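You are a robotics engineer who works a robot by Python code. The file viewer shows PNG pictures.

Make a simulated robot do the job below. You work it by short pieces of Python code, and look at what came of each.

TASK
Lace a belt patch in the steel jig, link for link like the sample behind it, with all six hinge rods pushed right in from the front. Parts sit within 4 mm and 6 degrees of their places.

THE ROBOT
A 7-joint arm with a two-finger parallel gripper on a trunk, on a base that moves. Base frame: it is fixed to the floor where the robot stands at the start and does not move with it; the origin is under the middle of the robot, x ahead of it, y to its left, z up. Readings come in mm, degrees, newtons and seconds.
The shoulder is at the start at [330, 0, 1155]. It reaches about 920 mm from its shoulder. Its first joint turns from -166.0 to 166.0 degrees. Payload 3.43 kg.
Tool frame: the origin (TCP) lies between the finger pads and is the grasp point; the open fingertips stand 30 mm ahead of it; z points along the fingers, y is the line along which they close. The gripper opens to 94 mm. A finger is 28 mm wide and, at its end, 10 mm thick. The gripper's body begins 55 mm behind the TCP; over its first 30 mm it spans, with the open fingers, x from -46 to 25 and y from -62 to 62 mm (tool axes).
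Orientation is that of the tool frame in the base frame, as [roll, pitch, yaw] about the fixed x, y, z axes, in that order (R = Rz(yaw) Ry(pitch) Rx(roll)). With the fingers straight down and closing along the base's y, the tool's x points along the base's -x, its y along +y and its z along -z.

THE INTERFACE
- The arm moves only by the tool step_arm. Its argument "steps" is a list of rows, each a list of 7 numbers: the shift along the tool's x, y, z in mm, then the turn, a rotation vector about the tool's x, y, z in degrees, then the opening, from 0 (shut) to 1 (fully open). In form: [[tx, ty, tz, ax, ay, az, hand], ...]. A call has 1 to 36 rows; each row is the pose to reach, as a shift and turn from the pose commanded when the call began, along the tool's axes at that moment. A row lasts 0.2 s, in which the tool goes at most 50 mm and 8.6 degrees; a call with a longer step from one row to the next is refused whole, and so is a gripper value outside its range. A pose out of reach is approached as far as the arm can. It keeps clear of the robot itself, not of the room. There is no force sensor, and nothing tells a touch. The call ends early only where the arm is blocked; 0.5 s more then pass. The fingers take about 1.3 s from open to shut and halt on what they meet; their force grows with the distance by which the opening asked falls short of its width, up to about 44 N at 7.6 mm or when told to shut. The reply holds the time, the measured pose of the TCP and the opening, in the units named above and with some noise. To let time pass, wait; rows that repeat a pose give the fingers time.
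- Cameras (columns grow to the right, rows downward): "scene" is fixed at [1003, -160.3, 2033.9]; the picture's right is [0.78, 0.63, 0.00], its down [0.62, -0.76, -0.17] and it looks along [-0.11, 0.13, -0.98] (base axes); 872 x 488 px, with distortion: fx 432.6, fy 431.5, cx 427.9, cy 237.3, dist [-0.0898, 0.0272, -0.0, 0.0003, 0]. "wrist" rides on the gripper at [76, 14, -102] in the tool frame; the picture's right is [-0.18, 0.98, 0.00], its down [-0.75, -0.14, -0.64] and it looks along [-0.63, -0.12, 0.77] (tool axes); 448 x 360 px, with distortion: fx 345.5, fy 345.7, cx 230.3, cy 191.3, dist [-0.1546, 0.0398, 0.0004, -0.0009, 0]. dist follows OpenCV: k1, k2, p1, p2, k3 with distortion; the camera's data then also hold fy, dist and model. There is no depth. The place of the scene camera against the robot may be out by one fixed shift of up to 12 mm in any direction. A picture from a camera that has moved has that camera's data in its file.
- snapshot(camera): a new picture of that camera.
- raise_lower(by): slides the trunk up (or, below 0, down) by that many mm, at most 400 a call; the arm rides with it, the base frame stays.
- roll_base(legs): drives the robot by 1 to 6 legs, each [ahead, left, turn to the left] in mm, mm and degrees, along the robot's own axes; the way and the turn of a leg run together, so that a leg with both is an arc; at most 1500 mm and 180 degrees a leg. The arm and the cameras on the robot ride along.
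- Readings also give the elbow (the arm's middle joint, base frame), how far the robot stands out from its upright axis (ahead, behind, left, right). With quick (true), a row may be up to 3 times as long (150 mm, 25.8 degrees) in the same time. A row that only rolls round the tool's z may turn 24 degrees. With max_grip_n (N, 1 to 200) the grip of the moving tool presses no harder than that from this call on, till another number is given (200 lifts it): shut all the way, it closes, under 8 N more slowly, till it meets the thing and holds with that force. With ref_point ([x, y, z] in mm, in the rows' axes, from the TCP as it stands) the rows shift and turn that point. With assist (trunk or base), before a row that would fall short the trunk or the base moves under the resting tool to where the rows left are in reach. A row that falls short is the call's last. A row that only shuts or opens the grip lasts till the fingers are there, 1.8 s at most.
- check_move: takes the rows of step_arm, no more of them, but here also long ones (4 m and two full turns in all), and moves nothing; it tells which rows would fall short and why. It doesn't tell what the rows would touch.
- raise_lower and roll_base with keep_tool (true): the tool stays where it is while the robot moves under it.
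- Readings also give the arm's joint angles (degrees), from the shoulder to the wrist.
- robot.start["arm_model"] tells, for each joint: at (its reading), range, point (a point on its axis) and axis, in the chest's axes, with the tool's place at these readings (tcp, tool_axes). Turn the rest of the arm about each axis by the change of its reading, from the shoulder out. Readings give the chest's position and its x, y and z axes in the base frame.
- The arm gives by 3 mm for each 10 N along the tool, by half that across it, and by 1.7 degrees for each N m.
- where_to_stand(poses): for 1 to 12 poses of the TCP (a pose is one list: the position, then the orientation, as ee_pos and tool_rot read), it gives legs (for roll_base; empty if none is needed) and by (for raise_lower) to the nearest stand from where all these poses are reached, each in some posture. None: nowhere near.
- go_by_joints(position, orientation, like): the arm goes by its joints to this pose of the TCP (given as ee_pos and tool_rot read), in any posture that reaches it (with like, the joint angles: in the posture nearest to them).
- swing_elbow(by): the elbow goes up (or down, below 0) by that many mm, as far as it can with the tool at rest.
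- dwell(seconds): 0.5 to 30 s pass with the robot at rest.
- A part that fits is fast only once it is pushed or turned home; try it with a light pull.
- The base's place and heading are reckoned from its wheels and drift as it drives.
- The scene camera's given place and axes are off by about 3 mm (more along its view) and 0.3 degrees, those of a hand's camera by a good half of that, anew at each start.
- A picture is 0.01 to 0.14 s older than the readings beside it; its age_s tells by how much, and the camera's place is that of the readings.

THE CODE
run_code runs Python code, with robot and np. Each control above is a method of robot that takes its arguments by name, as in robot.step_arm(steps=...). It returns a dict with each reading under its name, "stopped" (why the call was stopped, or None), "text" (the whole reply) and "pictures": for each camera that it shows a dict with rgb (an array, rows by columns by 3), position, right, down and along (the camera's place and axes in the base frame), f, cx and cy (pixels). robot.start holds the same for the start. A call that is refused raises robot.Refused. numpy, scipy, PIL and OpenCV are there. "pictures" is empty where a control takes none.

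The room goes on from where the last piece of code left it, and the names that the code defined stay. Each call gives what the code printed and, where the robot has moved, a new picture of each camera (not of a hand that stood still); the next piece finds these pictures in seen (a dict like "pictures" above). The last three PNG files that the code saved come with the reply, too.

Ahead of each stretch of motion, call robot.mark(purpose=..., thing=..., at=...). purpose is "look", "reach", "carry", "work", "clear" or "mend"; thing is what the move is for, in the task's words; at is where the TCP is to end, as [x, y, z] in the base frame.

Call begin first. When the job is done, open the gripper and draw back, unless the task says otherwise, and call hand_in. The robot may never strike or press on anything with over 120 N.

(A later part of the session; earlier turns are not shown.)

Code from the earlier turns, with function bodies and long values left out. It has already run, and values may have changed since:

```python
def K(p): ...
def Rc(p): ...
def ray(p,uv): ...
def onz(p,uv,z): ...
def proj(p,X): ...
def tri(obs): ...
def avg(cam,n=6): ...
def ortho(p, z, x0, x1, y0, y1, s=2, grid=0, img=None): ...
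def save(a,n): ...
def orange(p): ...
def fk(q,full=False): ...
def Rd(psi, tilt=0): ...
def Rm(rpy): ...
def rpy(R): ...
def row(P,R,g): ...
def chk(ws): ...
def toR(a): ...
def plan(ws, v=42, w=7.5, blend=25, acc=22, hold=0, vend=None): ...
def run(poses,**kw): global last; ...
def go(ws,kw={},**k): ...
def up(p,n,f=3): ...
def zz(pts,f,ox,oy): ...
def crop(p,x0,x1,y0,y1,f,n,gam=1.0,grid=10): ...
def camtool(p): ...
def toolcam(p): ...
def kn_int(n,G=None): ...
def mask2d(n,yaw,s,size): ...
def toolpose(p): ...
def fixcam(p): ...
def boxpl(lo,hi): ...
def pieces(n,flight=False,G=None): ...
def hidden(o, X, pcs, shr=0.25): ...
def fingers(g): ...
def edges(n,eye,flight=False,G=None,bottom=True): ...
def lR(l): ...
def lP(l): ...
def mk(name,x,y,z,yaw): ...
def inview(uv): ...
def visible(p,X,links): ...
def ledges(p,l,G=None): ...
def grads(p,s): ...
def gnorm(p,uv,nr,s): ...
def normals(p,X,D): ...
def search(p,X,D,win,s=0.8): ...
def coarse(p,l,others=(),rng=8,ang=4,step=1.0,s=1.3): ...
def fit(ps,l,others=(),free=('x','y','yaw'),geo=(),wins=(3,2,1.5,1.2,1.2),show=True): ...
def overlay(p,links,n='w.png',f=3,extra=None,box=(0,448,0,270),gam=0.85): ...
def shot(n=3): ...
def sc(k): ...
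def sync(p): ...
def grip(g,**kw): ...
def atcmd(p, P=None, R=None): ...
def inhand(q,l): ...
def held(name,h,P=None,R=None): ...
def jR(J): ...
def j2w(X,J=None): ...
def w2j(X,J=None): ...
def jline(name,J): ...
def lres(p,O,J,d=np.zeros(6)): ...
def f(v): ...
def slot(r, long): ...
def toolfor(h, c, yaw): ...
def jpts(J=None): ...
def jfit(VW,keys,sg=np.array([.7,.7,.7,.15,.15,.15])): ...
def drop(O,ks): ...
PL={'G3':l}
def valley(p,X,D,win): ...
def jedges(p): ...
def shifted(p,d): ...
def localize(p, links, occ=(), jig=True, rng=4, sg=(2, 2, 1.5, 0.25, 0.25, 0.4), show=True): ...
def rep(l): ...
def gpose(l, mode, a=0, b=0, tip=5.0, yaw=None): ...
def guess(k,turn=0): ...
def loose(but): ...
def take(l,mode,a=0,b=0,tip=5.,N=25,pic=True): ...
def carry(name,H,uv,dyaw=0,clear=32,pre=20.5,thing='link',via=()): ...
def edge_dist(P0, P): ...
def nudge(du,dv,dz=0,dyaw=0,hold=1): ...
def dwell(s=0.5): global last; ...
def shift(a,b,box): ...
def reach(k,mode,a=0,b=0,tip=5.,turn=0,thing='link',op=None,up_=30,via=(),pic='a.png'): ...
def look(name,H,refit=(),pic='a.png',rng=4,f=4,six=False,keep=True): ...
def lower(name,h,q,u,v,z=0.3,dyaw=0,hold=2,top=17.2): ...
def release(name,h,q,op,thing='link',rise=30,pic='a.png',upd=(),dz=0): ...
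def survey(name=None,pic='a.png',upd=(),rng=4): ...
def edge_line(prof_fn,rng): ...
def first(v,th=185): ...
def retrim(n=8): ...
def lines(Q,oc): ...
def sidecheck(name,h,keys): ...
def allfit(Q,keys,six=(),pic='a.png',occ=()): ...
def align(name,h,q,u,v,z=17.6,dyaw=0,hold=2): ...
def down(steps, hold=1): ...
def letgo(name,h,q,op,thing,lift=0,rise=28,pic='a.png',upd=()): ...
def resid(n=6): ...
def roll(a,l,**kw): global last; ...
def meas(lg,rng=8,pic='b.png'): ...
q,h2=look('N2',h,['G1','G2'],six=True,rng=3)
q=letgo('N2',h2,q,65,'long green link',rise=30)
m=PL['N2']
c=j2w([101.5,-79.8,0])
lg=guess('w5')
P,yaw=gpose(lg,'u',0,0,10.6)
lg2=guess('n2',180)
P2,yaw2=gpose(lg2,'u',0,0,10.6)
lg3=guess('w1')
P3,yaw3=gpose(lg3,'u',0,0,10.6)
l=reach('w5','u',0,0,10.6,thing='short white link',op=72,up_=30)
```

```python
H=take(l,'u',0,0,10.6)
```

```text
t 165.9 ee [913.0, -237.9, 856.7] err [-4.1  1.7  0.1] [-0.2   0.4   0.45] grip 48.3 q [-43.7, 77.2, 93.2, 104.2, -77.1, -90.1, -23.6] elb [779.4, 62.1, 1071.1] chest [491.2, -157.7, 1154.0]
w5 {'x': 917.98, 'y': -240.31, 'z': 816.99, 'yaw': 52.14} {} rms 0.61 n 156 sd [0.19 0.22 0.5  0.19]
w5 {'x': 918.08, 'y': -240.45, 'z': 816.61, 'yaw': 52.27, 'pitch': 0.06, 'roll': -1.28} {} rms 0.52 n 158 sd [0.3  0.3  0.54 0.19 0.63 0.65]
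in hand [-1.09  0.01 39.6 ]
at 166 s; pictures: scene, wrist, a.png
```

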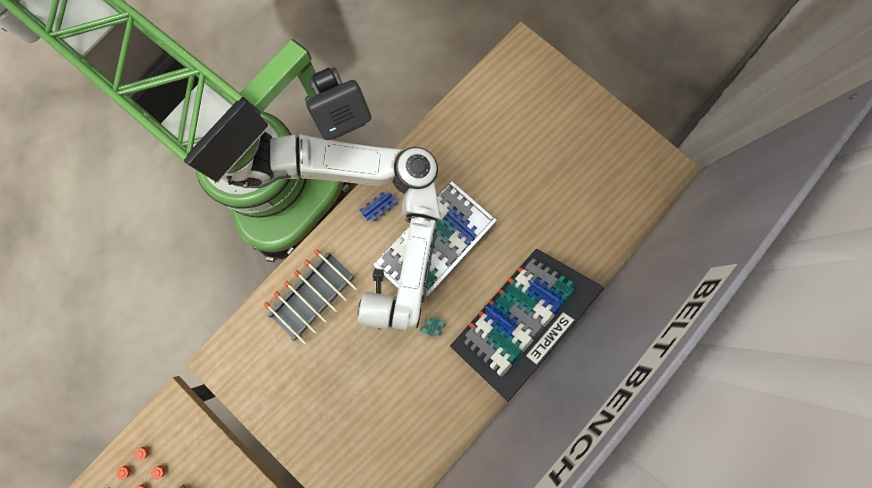

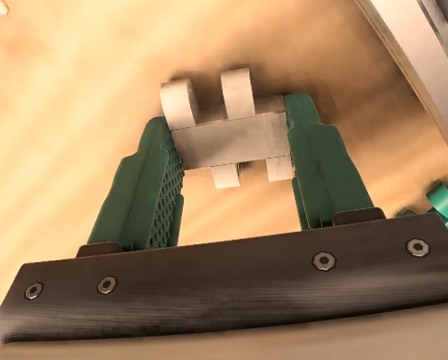

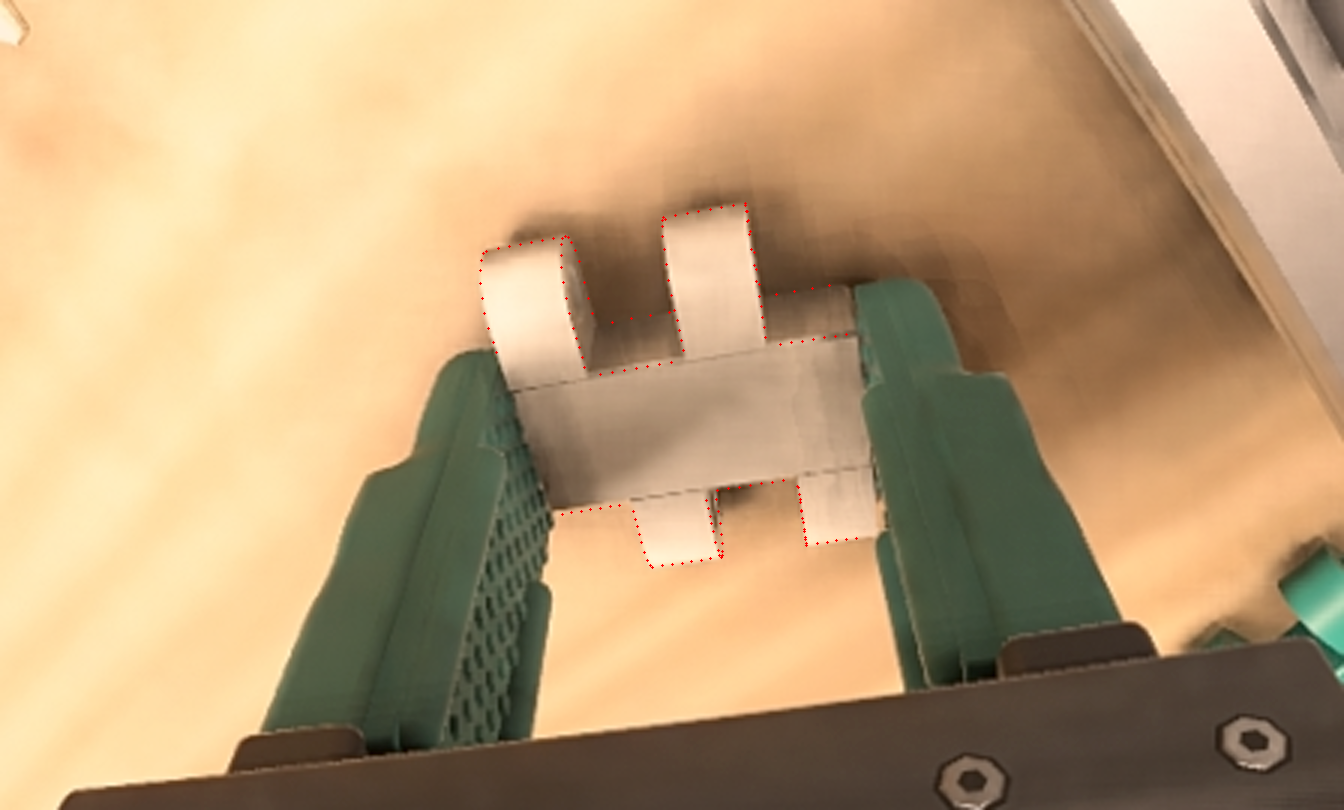

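```python
carry('w5',H,(126.4+1.8,-119.8-1.4),thing='short white link',pre=20,clear=32)
q,h=look('w5',H,['G1','N2'],six=True,rng=4)
```

```text
t 168.9 ee [944.6, -128.9, 922.1] err [-4.3  1.7  1. ] [ 0.19 -0.11  0.34] grip 48.3 q [-55.3, 83.4, 87.9, 100.8, -83.7, -93.4, 48.0] elb [731.7, 123.0, 1111.6] chest [491.6, -157.5, 1154.6]
w5 {'x': 948.82, 'y': -131.72, 'z': 881.66, 'yaw': -3.85, 'pitch': 0.01, 'roll': 0.89} {} rms 0.62 n 148 sd [0.22 0.43 0.67 0.27 0.72 0.63]
in hand [-1.11  0.02 39.4 ] was [-1.09  0.01 39.6 ]
loc [-1.38  1.82 -0.78  0.4   0.08 -0.16] rms 0.54 n 466 sd [0.11 0.21 0.31 0.19 0.15 0.07]
held: w5 u 126.63 v -119.22 z 19.42 yaw -0.26 p 0.12 r 1.28
    G1 u 51.59 v -119.73 z 0.00 yaw -0.23 p 0.00 r 0.00 n 150  stored G1 u 51.72 v -119.43 z 0.00 yaw 0.20 p 0.00 r 0.00
    N2 u 101.46 v -79.88 z 0.00 yaw 0.32 p 0.00 r 0.00 n 224  stored N2 u 101.50 v -79.80 z 0.00 yaw 0.04 p 0.00 r 0.00
at 169 s; pictures: scene, wrist, a.png
```

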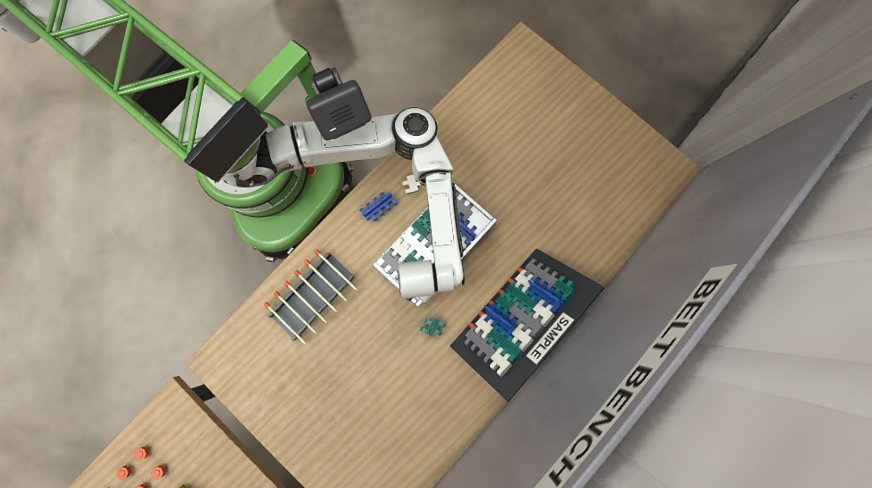

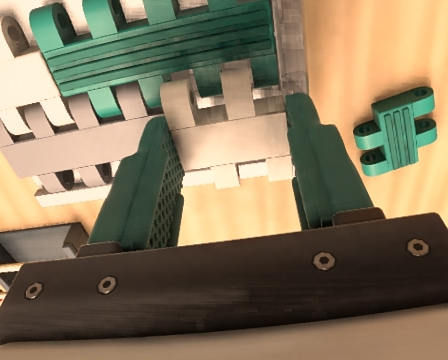

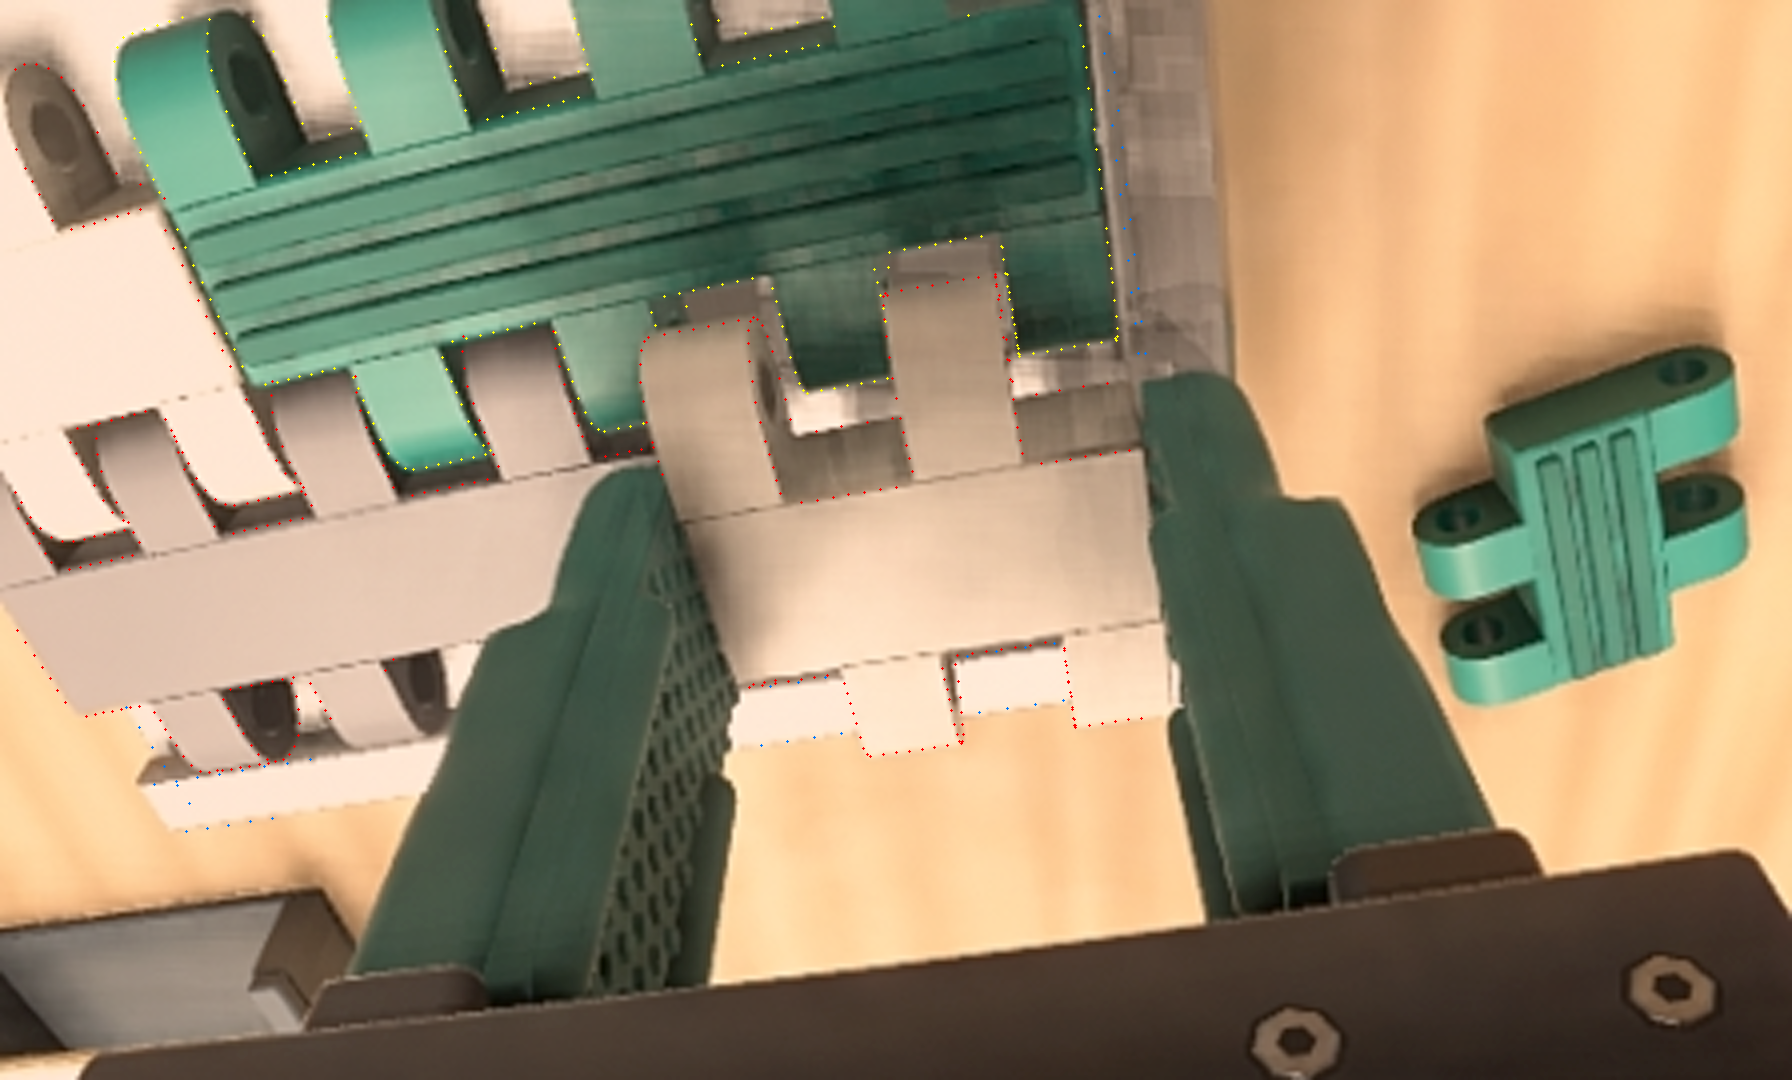

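```python
lower('w5',h,q,126.5,-119.85,z=8.0,hold=2)
q,h2=look('w5',h,['G1','N2'],six=True,rng=3)
```

```text
shift [ -0.18  -0.62 -11.42] yaw 0.26
t 170.7 ee [944.2, -130.0, 910.4] err [-4.5  1.2  0.8] [ 0.09 -0.11  0.07] grip 48.3 q [-55.3, 82.4, 88.7, 100.7, -82.6, -92.8, 48.0] elb [731.6, 123.5, 1109.5] chest [491.5, -157.5, 1154.6]
w5 {'x': 948.62, 'y': -131.97, 'z': 869.7, 'yaw': -3.78, 'pitch': -0.07, 'roll': 2.4} {} rms 0.53 n 139 sd [0.19 0.36 0.52 0.23 0.66 0.89]
in hand [-0.74 -0.02 39.95] was [-1.11  0.02 39.4 ]
loc [-1.32  1.74 -0.46  0.38  0.12 -0.4 ] rms 0.53 n 447 sd [0.09 0.15 0.25 0.16 0.13 0.07]
held: w5 u 126.50 v -119.56 z 7.77 yaw -0.42 p 0.08 r 2.77
    G1 u 51.66 v -119.60 z 0.00 yaw 0.06 p 0.00 r 0.00 n 136  stored G1 u 51.72 v -119.43 z 0.00 yaw 0.20 p 0.00 r 0.00
    N2 u 101.48 v -79.89 z 0.00 yaw 0.33 p 0.00 r 0.00 n 233  stored N2 u 101.50 v -79.80 z 0.00 yaw 0.04 p 0.00 r 0.00
at 171 s; pictures: scene, wrist, a.png
```

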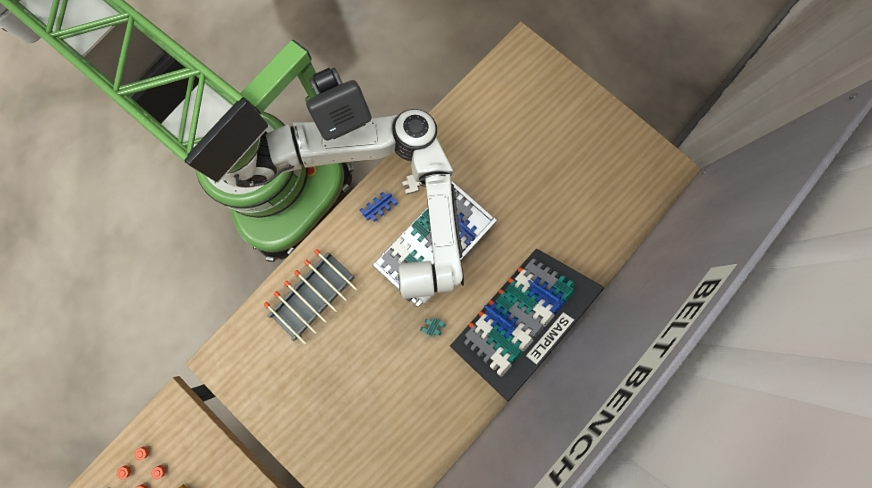

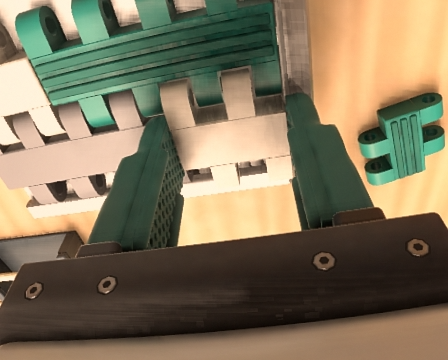

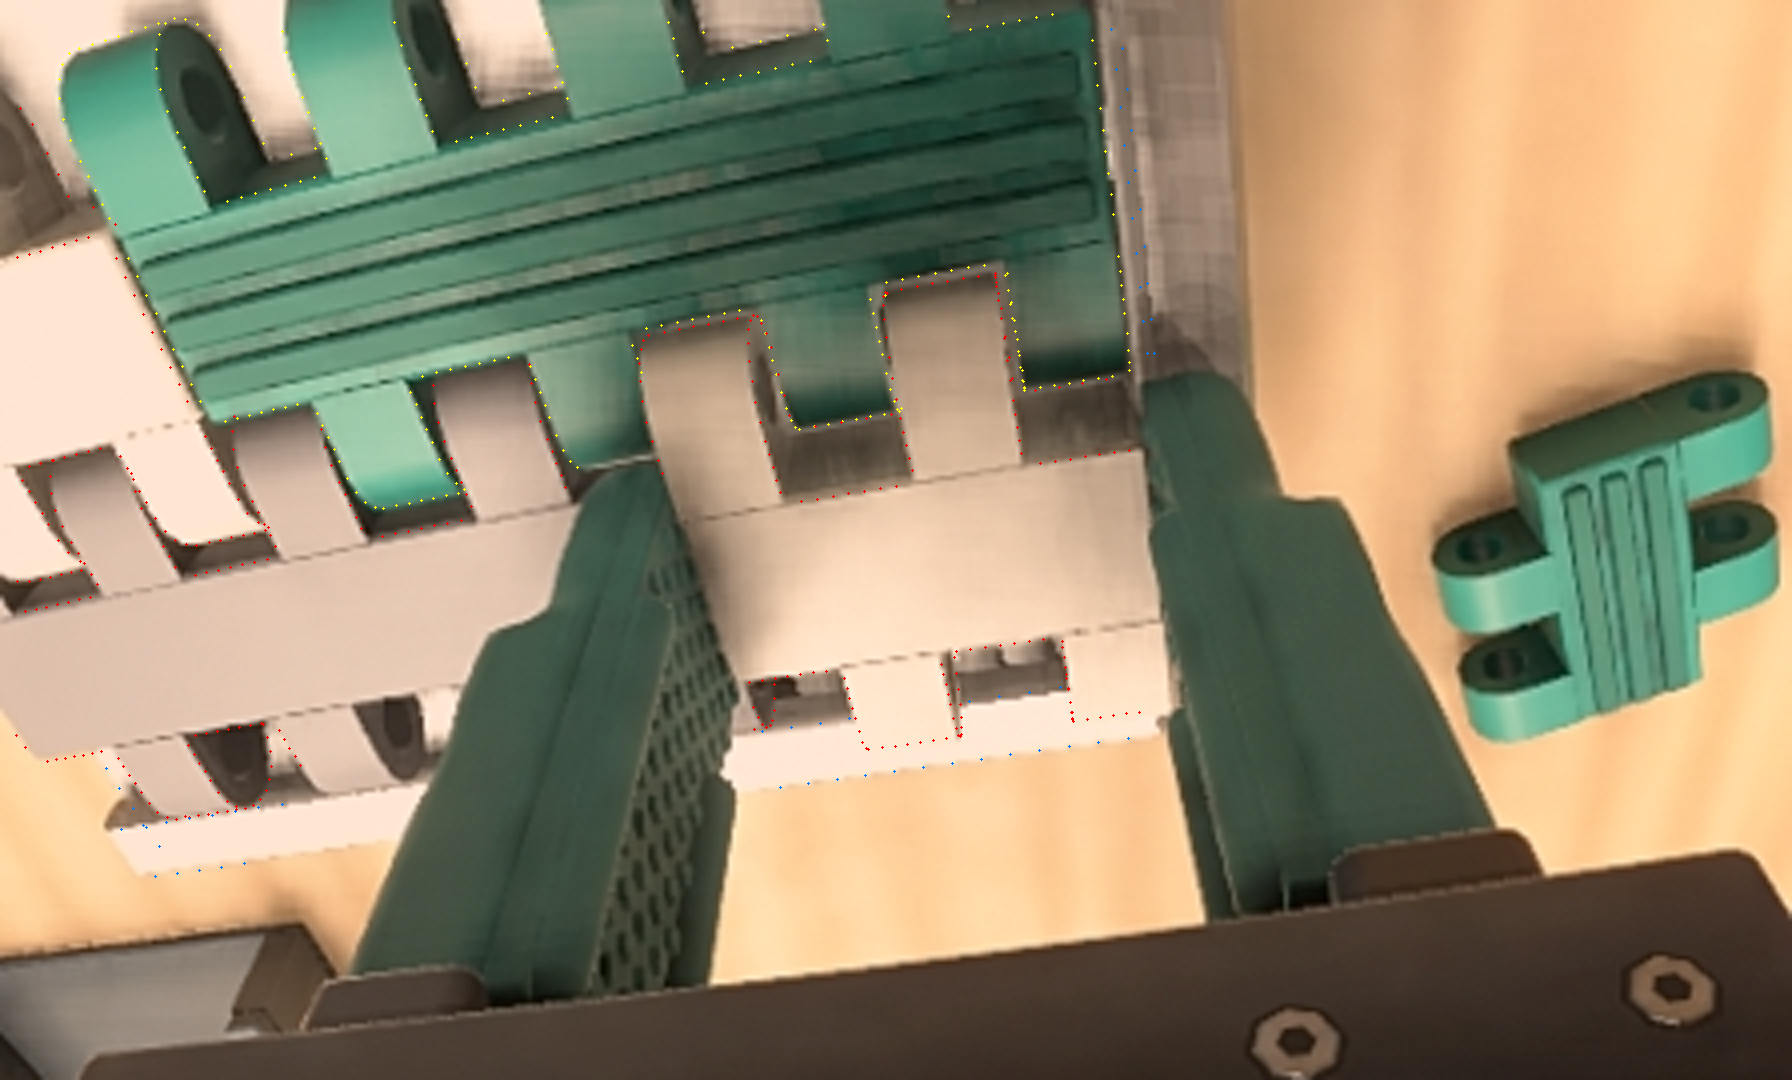

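```python
q=letgo('w5',h2,q,56,'short white link',rise=26)
```

```text
t 172.5 ee [943.0, -130.6, 936.6] err [-5.7  0.6  1. ] [-0.19  0.21  0.07] grip 56.6 q [-55.1, 83.0, 85.5, 100.7, -84.2, -95.8, 48.1] elb [733.4, 122.3, 1111.9] chest [490.6, -158.4, 1154.6]
loc [-1.16  3.02 -0.2  -0.55  0.37  0.02] rms 0.52 n 505 sd [0.14 0.3  0.3  0.19 0.15 0.09]
    w4 u 26.39 v -79.32 z 0.00 yaw -0.18 p 0.00 r 0.00 n 112 rms 0.42  stored w4 u 26.36 v -79.54 z 0.00 yaw -0.05 p 0.00 r 0.00
    G1 u 51.69 v -119.79 z 0.00 yaw 0.14 p 0.00 r 0.00 n 192 rms 0.52  stored G1 u 51.72 v -119.43 z 0.00 yaw 0.20 p 0.00 r 0.00
    N2 u 101.44 v -79.50 z 0.00 yaw 0.48 p 0.00 r 0.00 n 211 rms 0.61  stored N2 u 101.50 v -79.80 z 0.00 yaw 0.04 p 0.00 r 0.00
    w5 u 126.62 v -120.03 z 0.00 yaw 0.00 p 0.00 r 0.00 n 143 rms 0.54  stored w5 u 126.50 v -119.56 z 0.00 yaw -0.42 p 0.00 r 0.00
      6dof w5 u 126.52 v -120.22 z -0.38 yaw -0.02 p 0.32 r 0.99
at 173 s; pictures: scene, wrist, a.png
```

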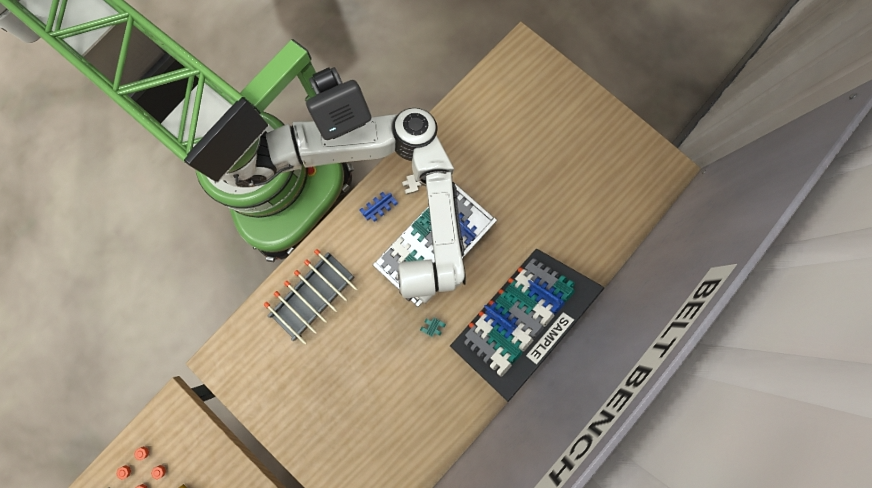

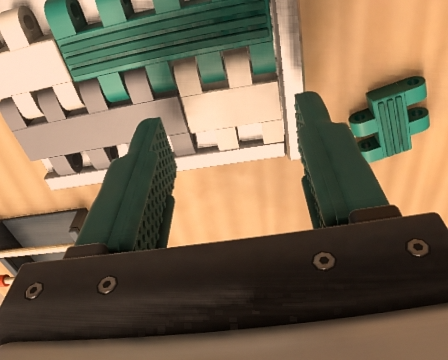

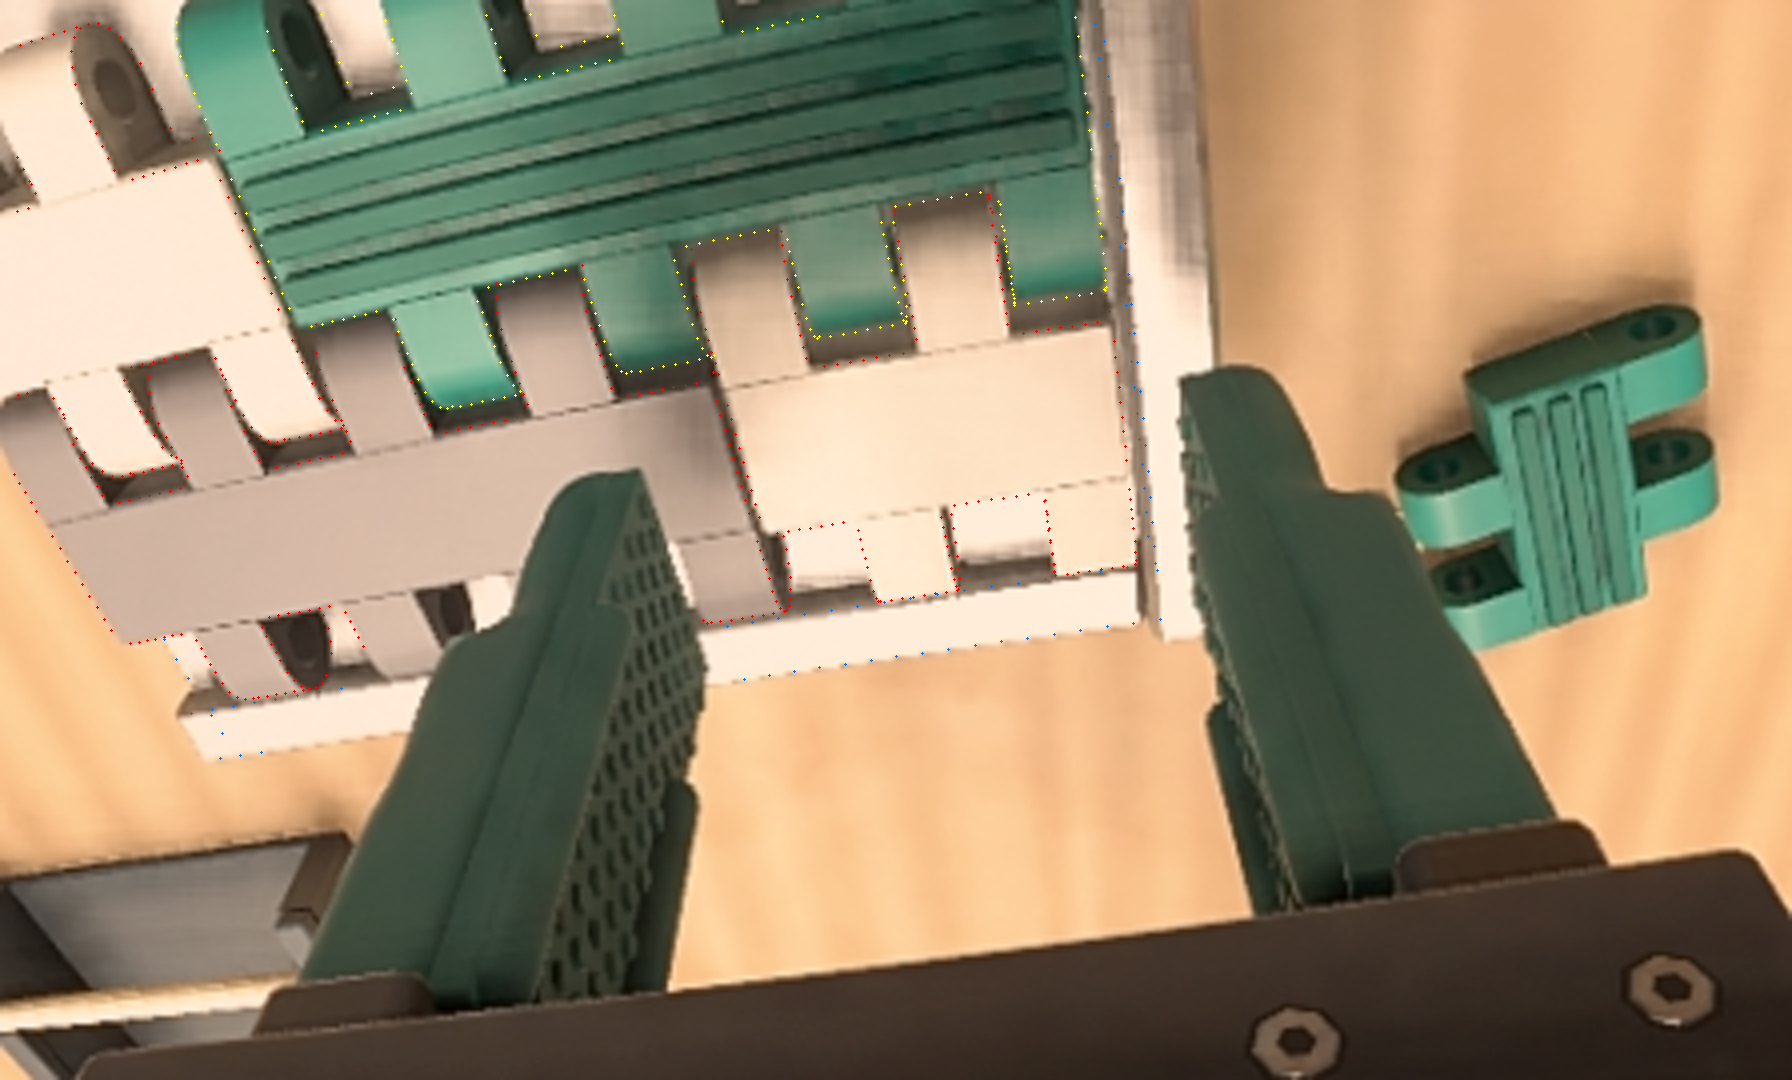

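```python
l=reach('n2','u',0,0,10.6,turn=180,thing='short green link',op=72,up_=30)
```

```text
t 176.6 ee [1047.5, -190.1, 887.8] err [-3.5  3.4  0.1] [-0.25  0.26  0.4 ] grip 72.6 q [-37.2, 77.5, 82.4, 75.8, -76.3, -94.2, -47.5] elb [804.0, 32.0, 1078.9] chest [491.1, -157.7, 1154.5]
n2 {'x': 1050.0, 'y': -193.33, 'z': 816.11, 'yaw': 99.83} {} rms 0.41 n 199 sd [0.2  0.06 0.38 0.15]
guess 1051.0083752093803 -193.5110552763819 99.7
at 177 s; pictures: scene, wrist, a.png
```

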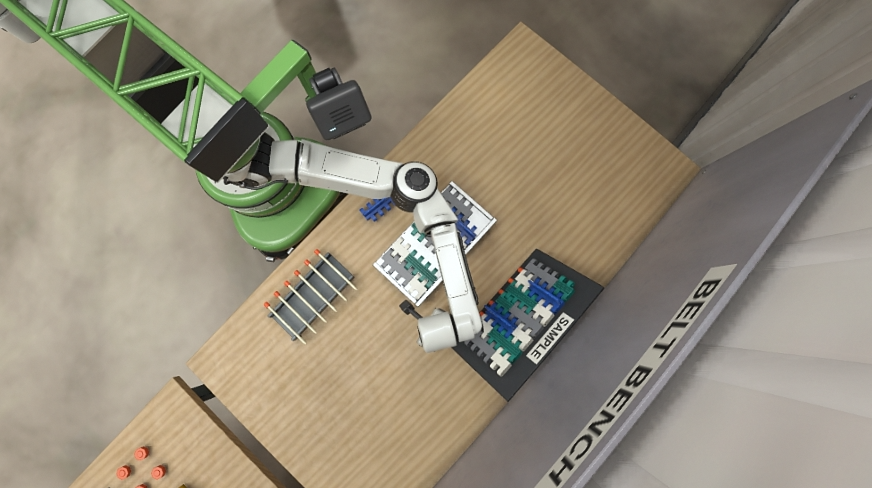

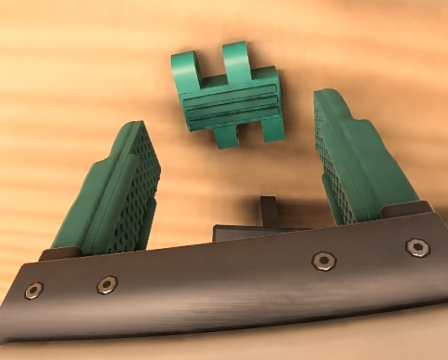

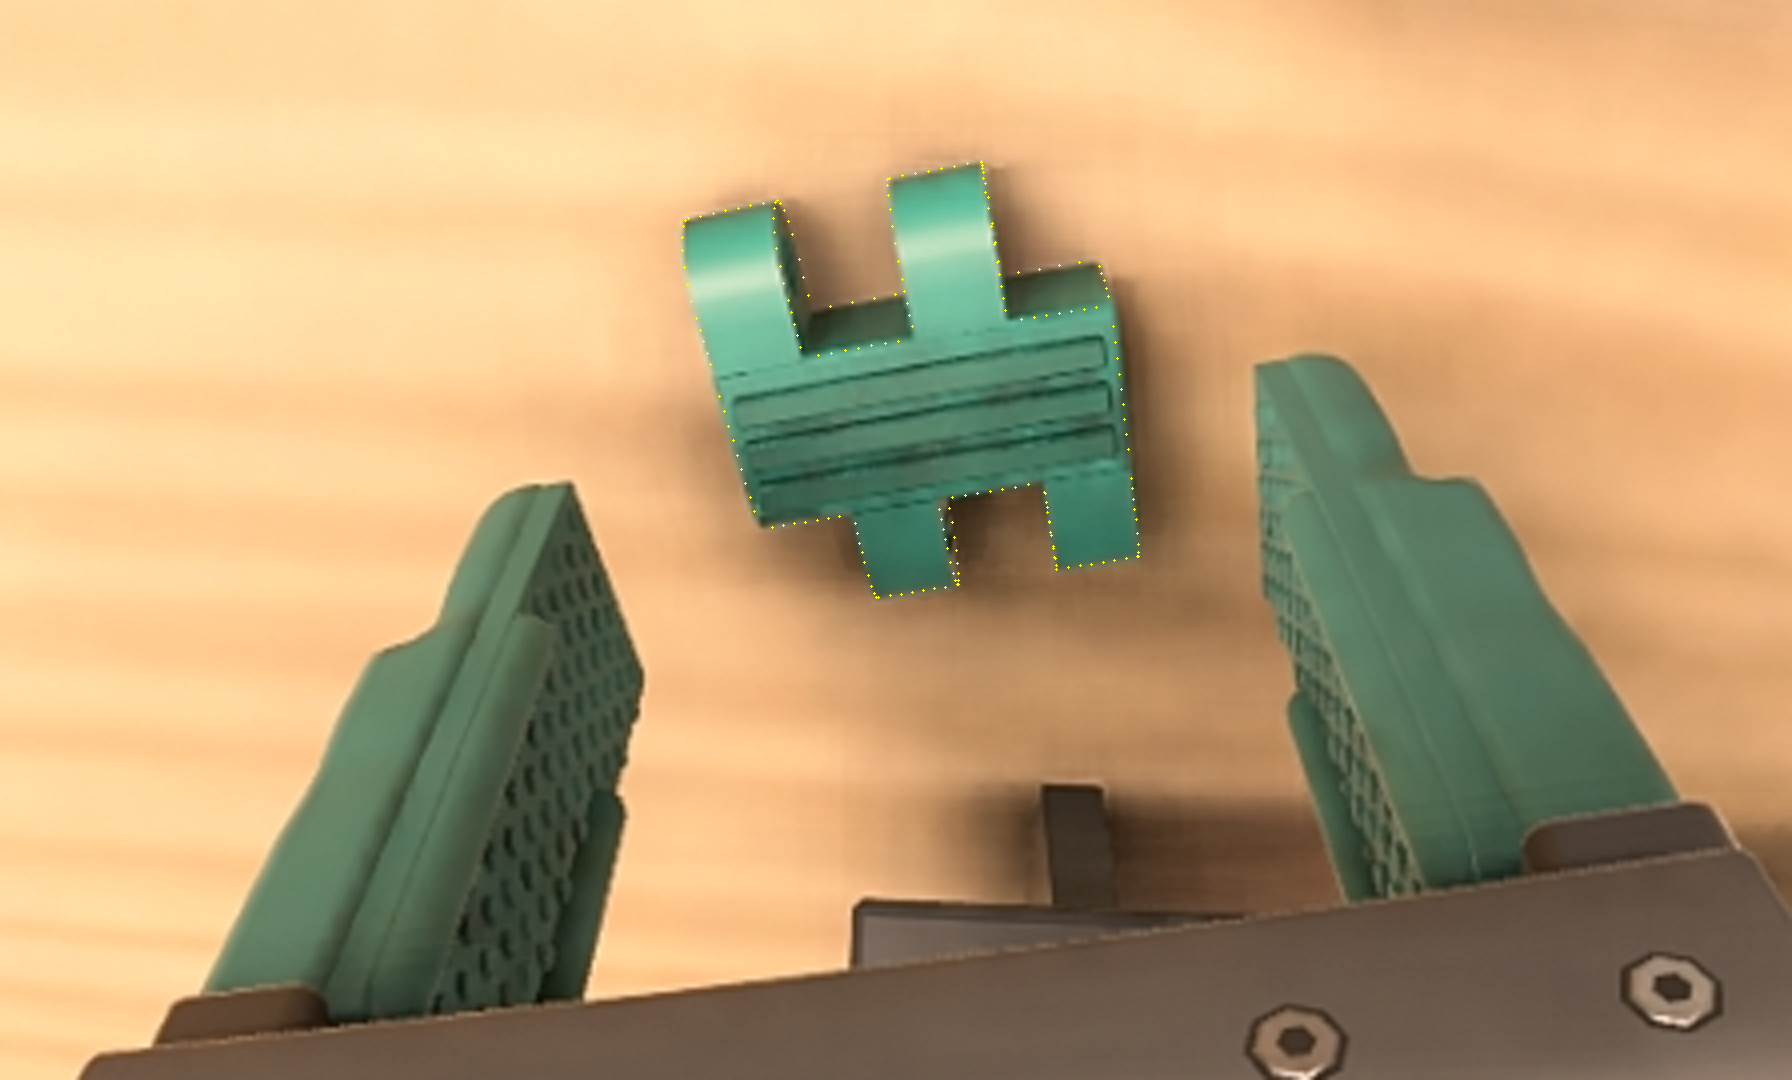

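```python
H=take(l,'u',0,0,10.8)
```

```text
t 179.5 ee [1045.2, -190.4, 858.9] err [-4.8  2.9  2. ] [-0.12  0.08  0.07] grip 48.3 q [-37.3, 74.8, 83.6, 75.2, -73.9, -92.1, -46.8] elb [801.8, 29.3, 1058.8] chest [491.1, -157.7, 1154.5]
n2 {'x': 1050.42, 'y': -193.27, 'z': 816.14, 'yaw': 99.93} {} rms 0.45 n 162 sd [0.22 0.06 0.36 0.16]
n2 {'x': 1050.66, 'y': -193.31, 'z': 815.9, 'yaw': 99.99, 'pitch': 0.23, 'roll': -0.81} {} rms 0.42 n 163 sd [0.28 0.1  0.4  0.16 0.44 0.47]
in hand [-0.42 -0.01 40.77]
at 180 s; pictures: scene, wrist, a.png
```

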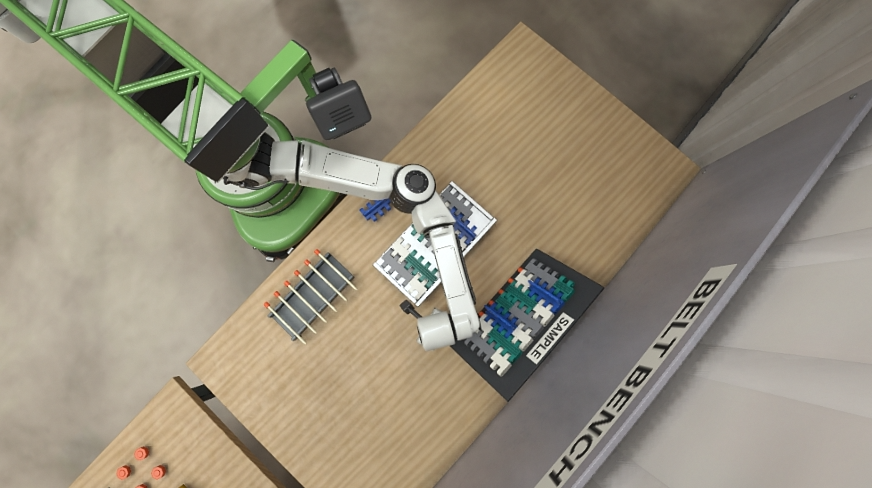

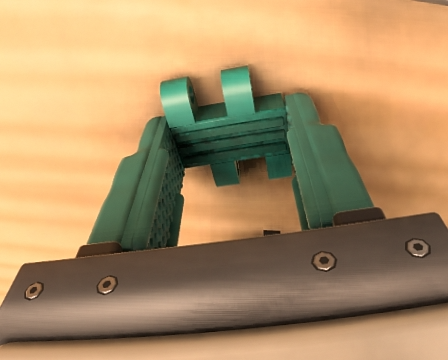

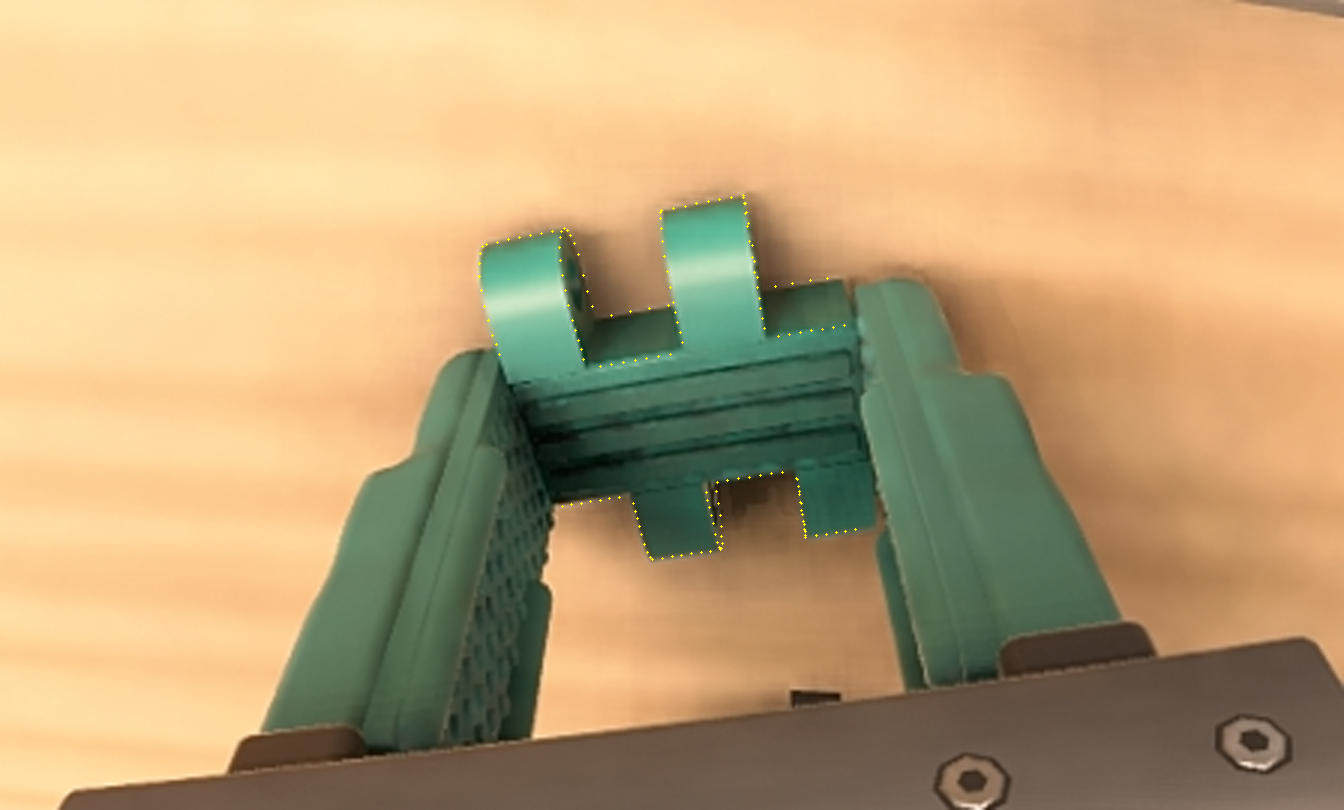

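```python
carry('n2',H,(126.9+1.5,119.4-1.6),dyaw=180,thing='short green link',pre=21,clear=51)
q,h=look('n2',H,['G3','B2'],six=True,rng=5)
```

```text
t 183.2 ee [959.9, 109.4, 923.6] err [-4.7  3.   0.4] [-0.19  0.21 -0.05] grip 48.3 q [-72.2, 79.1, 80.2, 81.2, -77.8, -98.0, -93.5] elb [639.5, 180.4, 1091.3] chest [491.6, -156.8, 1155.4]
n2 {'x': 964.59, 'y': 106.56, 'z': 882.73, 'yaw': 176.15, 'pitch': -0.08, 'roll': -0.61} {} rms 0.49 n 158 sd [0.16 0.38 0.54 0.19 0.6  0.58]
in hand [-0.2   0.03 40.5 ] was [-0.42 -0.01 40.77]
loc [-1.47  2.61  0.48 -0.34 -0.22  0.03] rms 0.58 n 364 sd [0.2  0.19 0.34 0.22 0.22 0.09]
held: n2 u 126.89 v 119.86 z 21.75 yaw -0.08 p 0.16 r -0.29
    G3 u 52.45 v 119.35 z 0.00 yaw -0.17 p 0.00 r 0.00 n 145  stored G3 u 52.49 v 119.14 z 0.00 yaw -0.34 p 0.00 r 0.00
    B2 u 102.24 v 79.36 z 0.00 yaw 0.30 p 0.00 r 0.00 n 189  stored B2 u 102.15 v 79.55 z 0.00 yaw -0.20 p 0.00 r 0.00
at 183 s; pictures: scene, wrist, a.png
```

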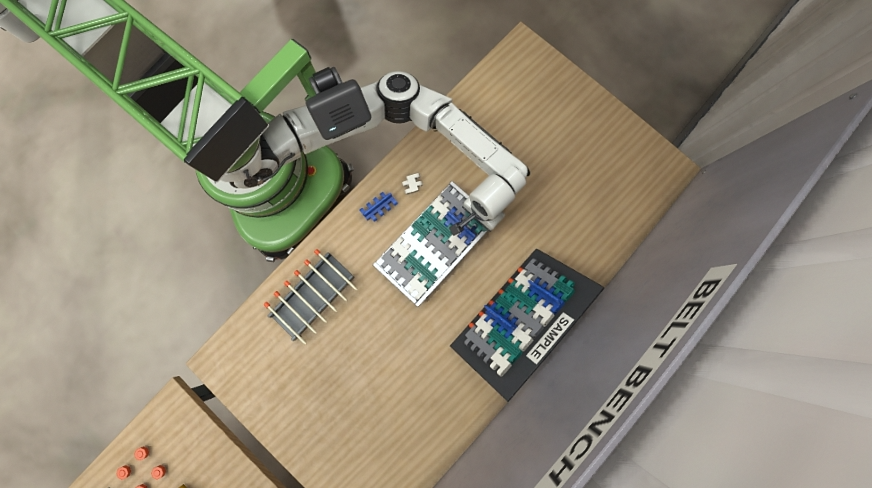

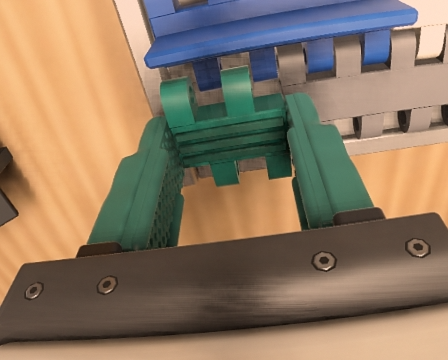

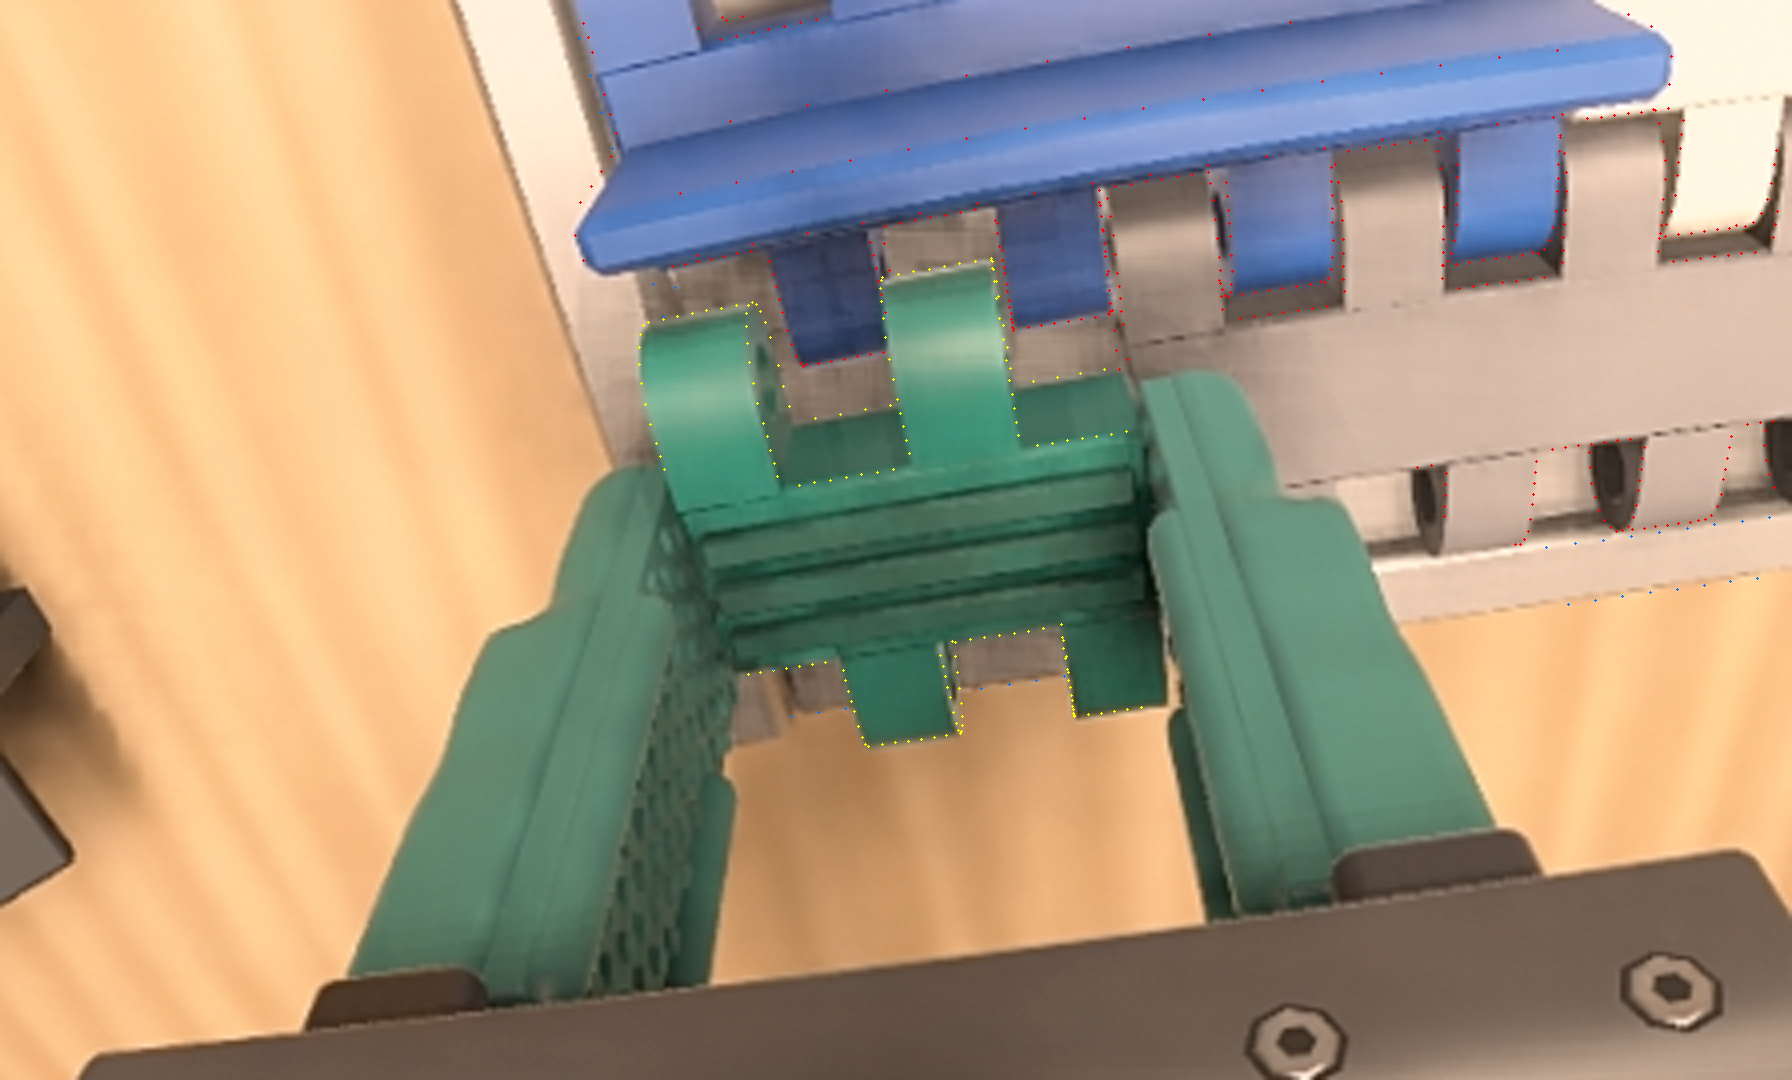

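```python
lower('n2',h,q,126.85,119.45,z=13.5,hold=2)
q,h2=look('n2',h,['G3','B2'],six=True,rng=3)
```

```text
shift [-0.07 -0.41 -8.25] yaw 0.08
t 184.7 ee [959.8, 108.0, 916.3] err [-4.7  2.1  1.3] [-0.09  0.21  0.37] grip 48.3 q [-72.1, 78.4, 80.5, 81.1, -77.1, -97.6, -93.9] elb [637.9, 175.9, 1087.3] chest [491.6, -156.9, 1155.4]
n2 {'x': 964.45, 'y': 105.91, 'z': 874.95, 'yaw': 176.17, 'pitch': -0.2, 'roll': -0.47} {} rms 0.51 n 156 sd [0.15 0.37 0.54 0.19 0.55 0.55]
in hand [ 0.04  0.08 40.03] was [-0.2   0.03 40.5 ]
loc [-0.68  1.83  0.77 -0.52 -0.24  0.27] rms 0.60 n 360 sd [0.18 0.14 0.32 0.17 0.23 0.1 ]
held: n2 u 127.66 v 118.36 z 14.27 yaw 0.19 p 0.08 r 0.03
    G3 u 52.51 v 119.50 z 0.00 yaw -0.33 p 0.00 r 0.00 n 127  stored G3 u 52.49 v 119.14 z 0.00 yaw -0.34 p 0.00 r 0.00
    B2 u 102.15 v 79.43 z 0.00 yaw 0.09 p 0.00 r 0.00 n 191  stored B2 u 102.15 v 79.55 z 0.00 yaw -0.20 p 0.00 r 0.00
at 185 s; pictures: scene, wrist, a.png
```

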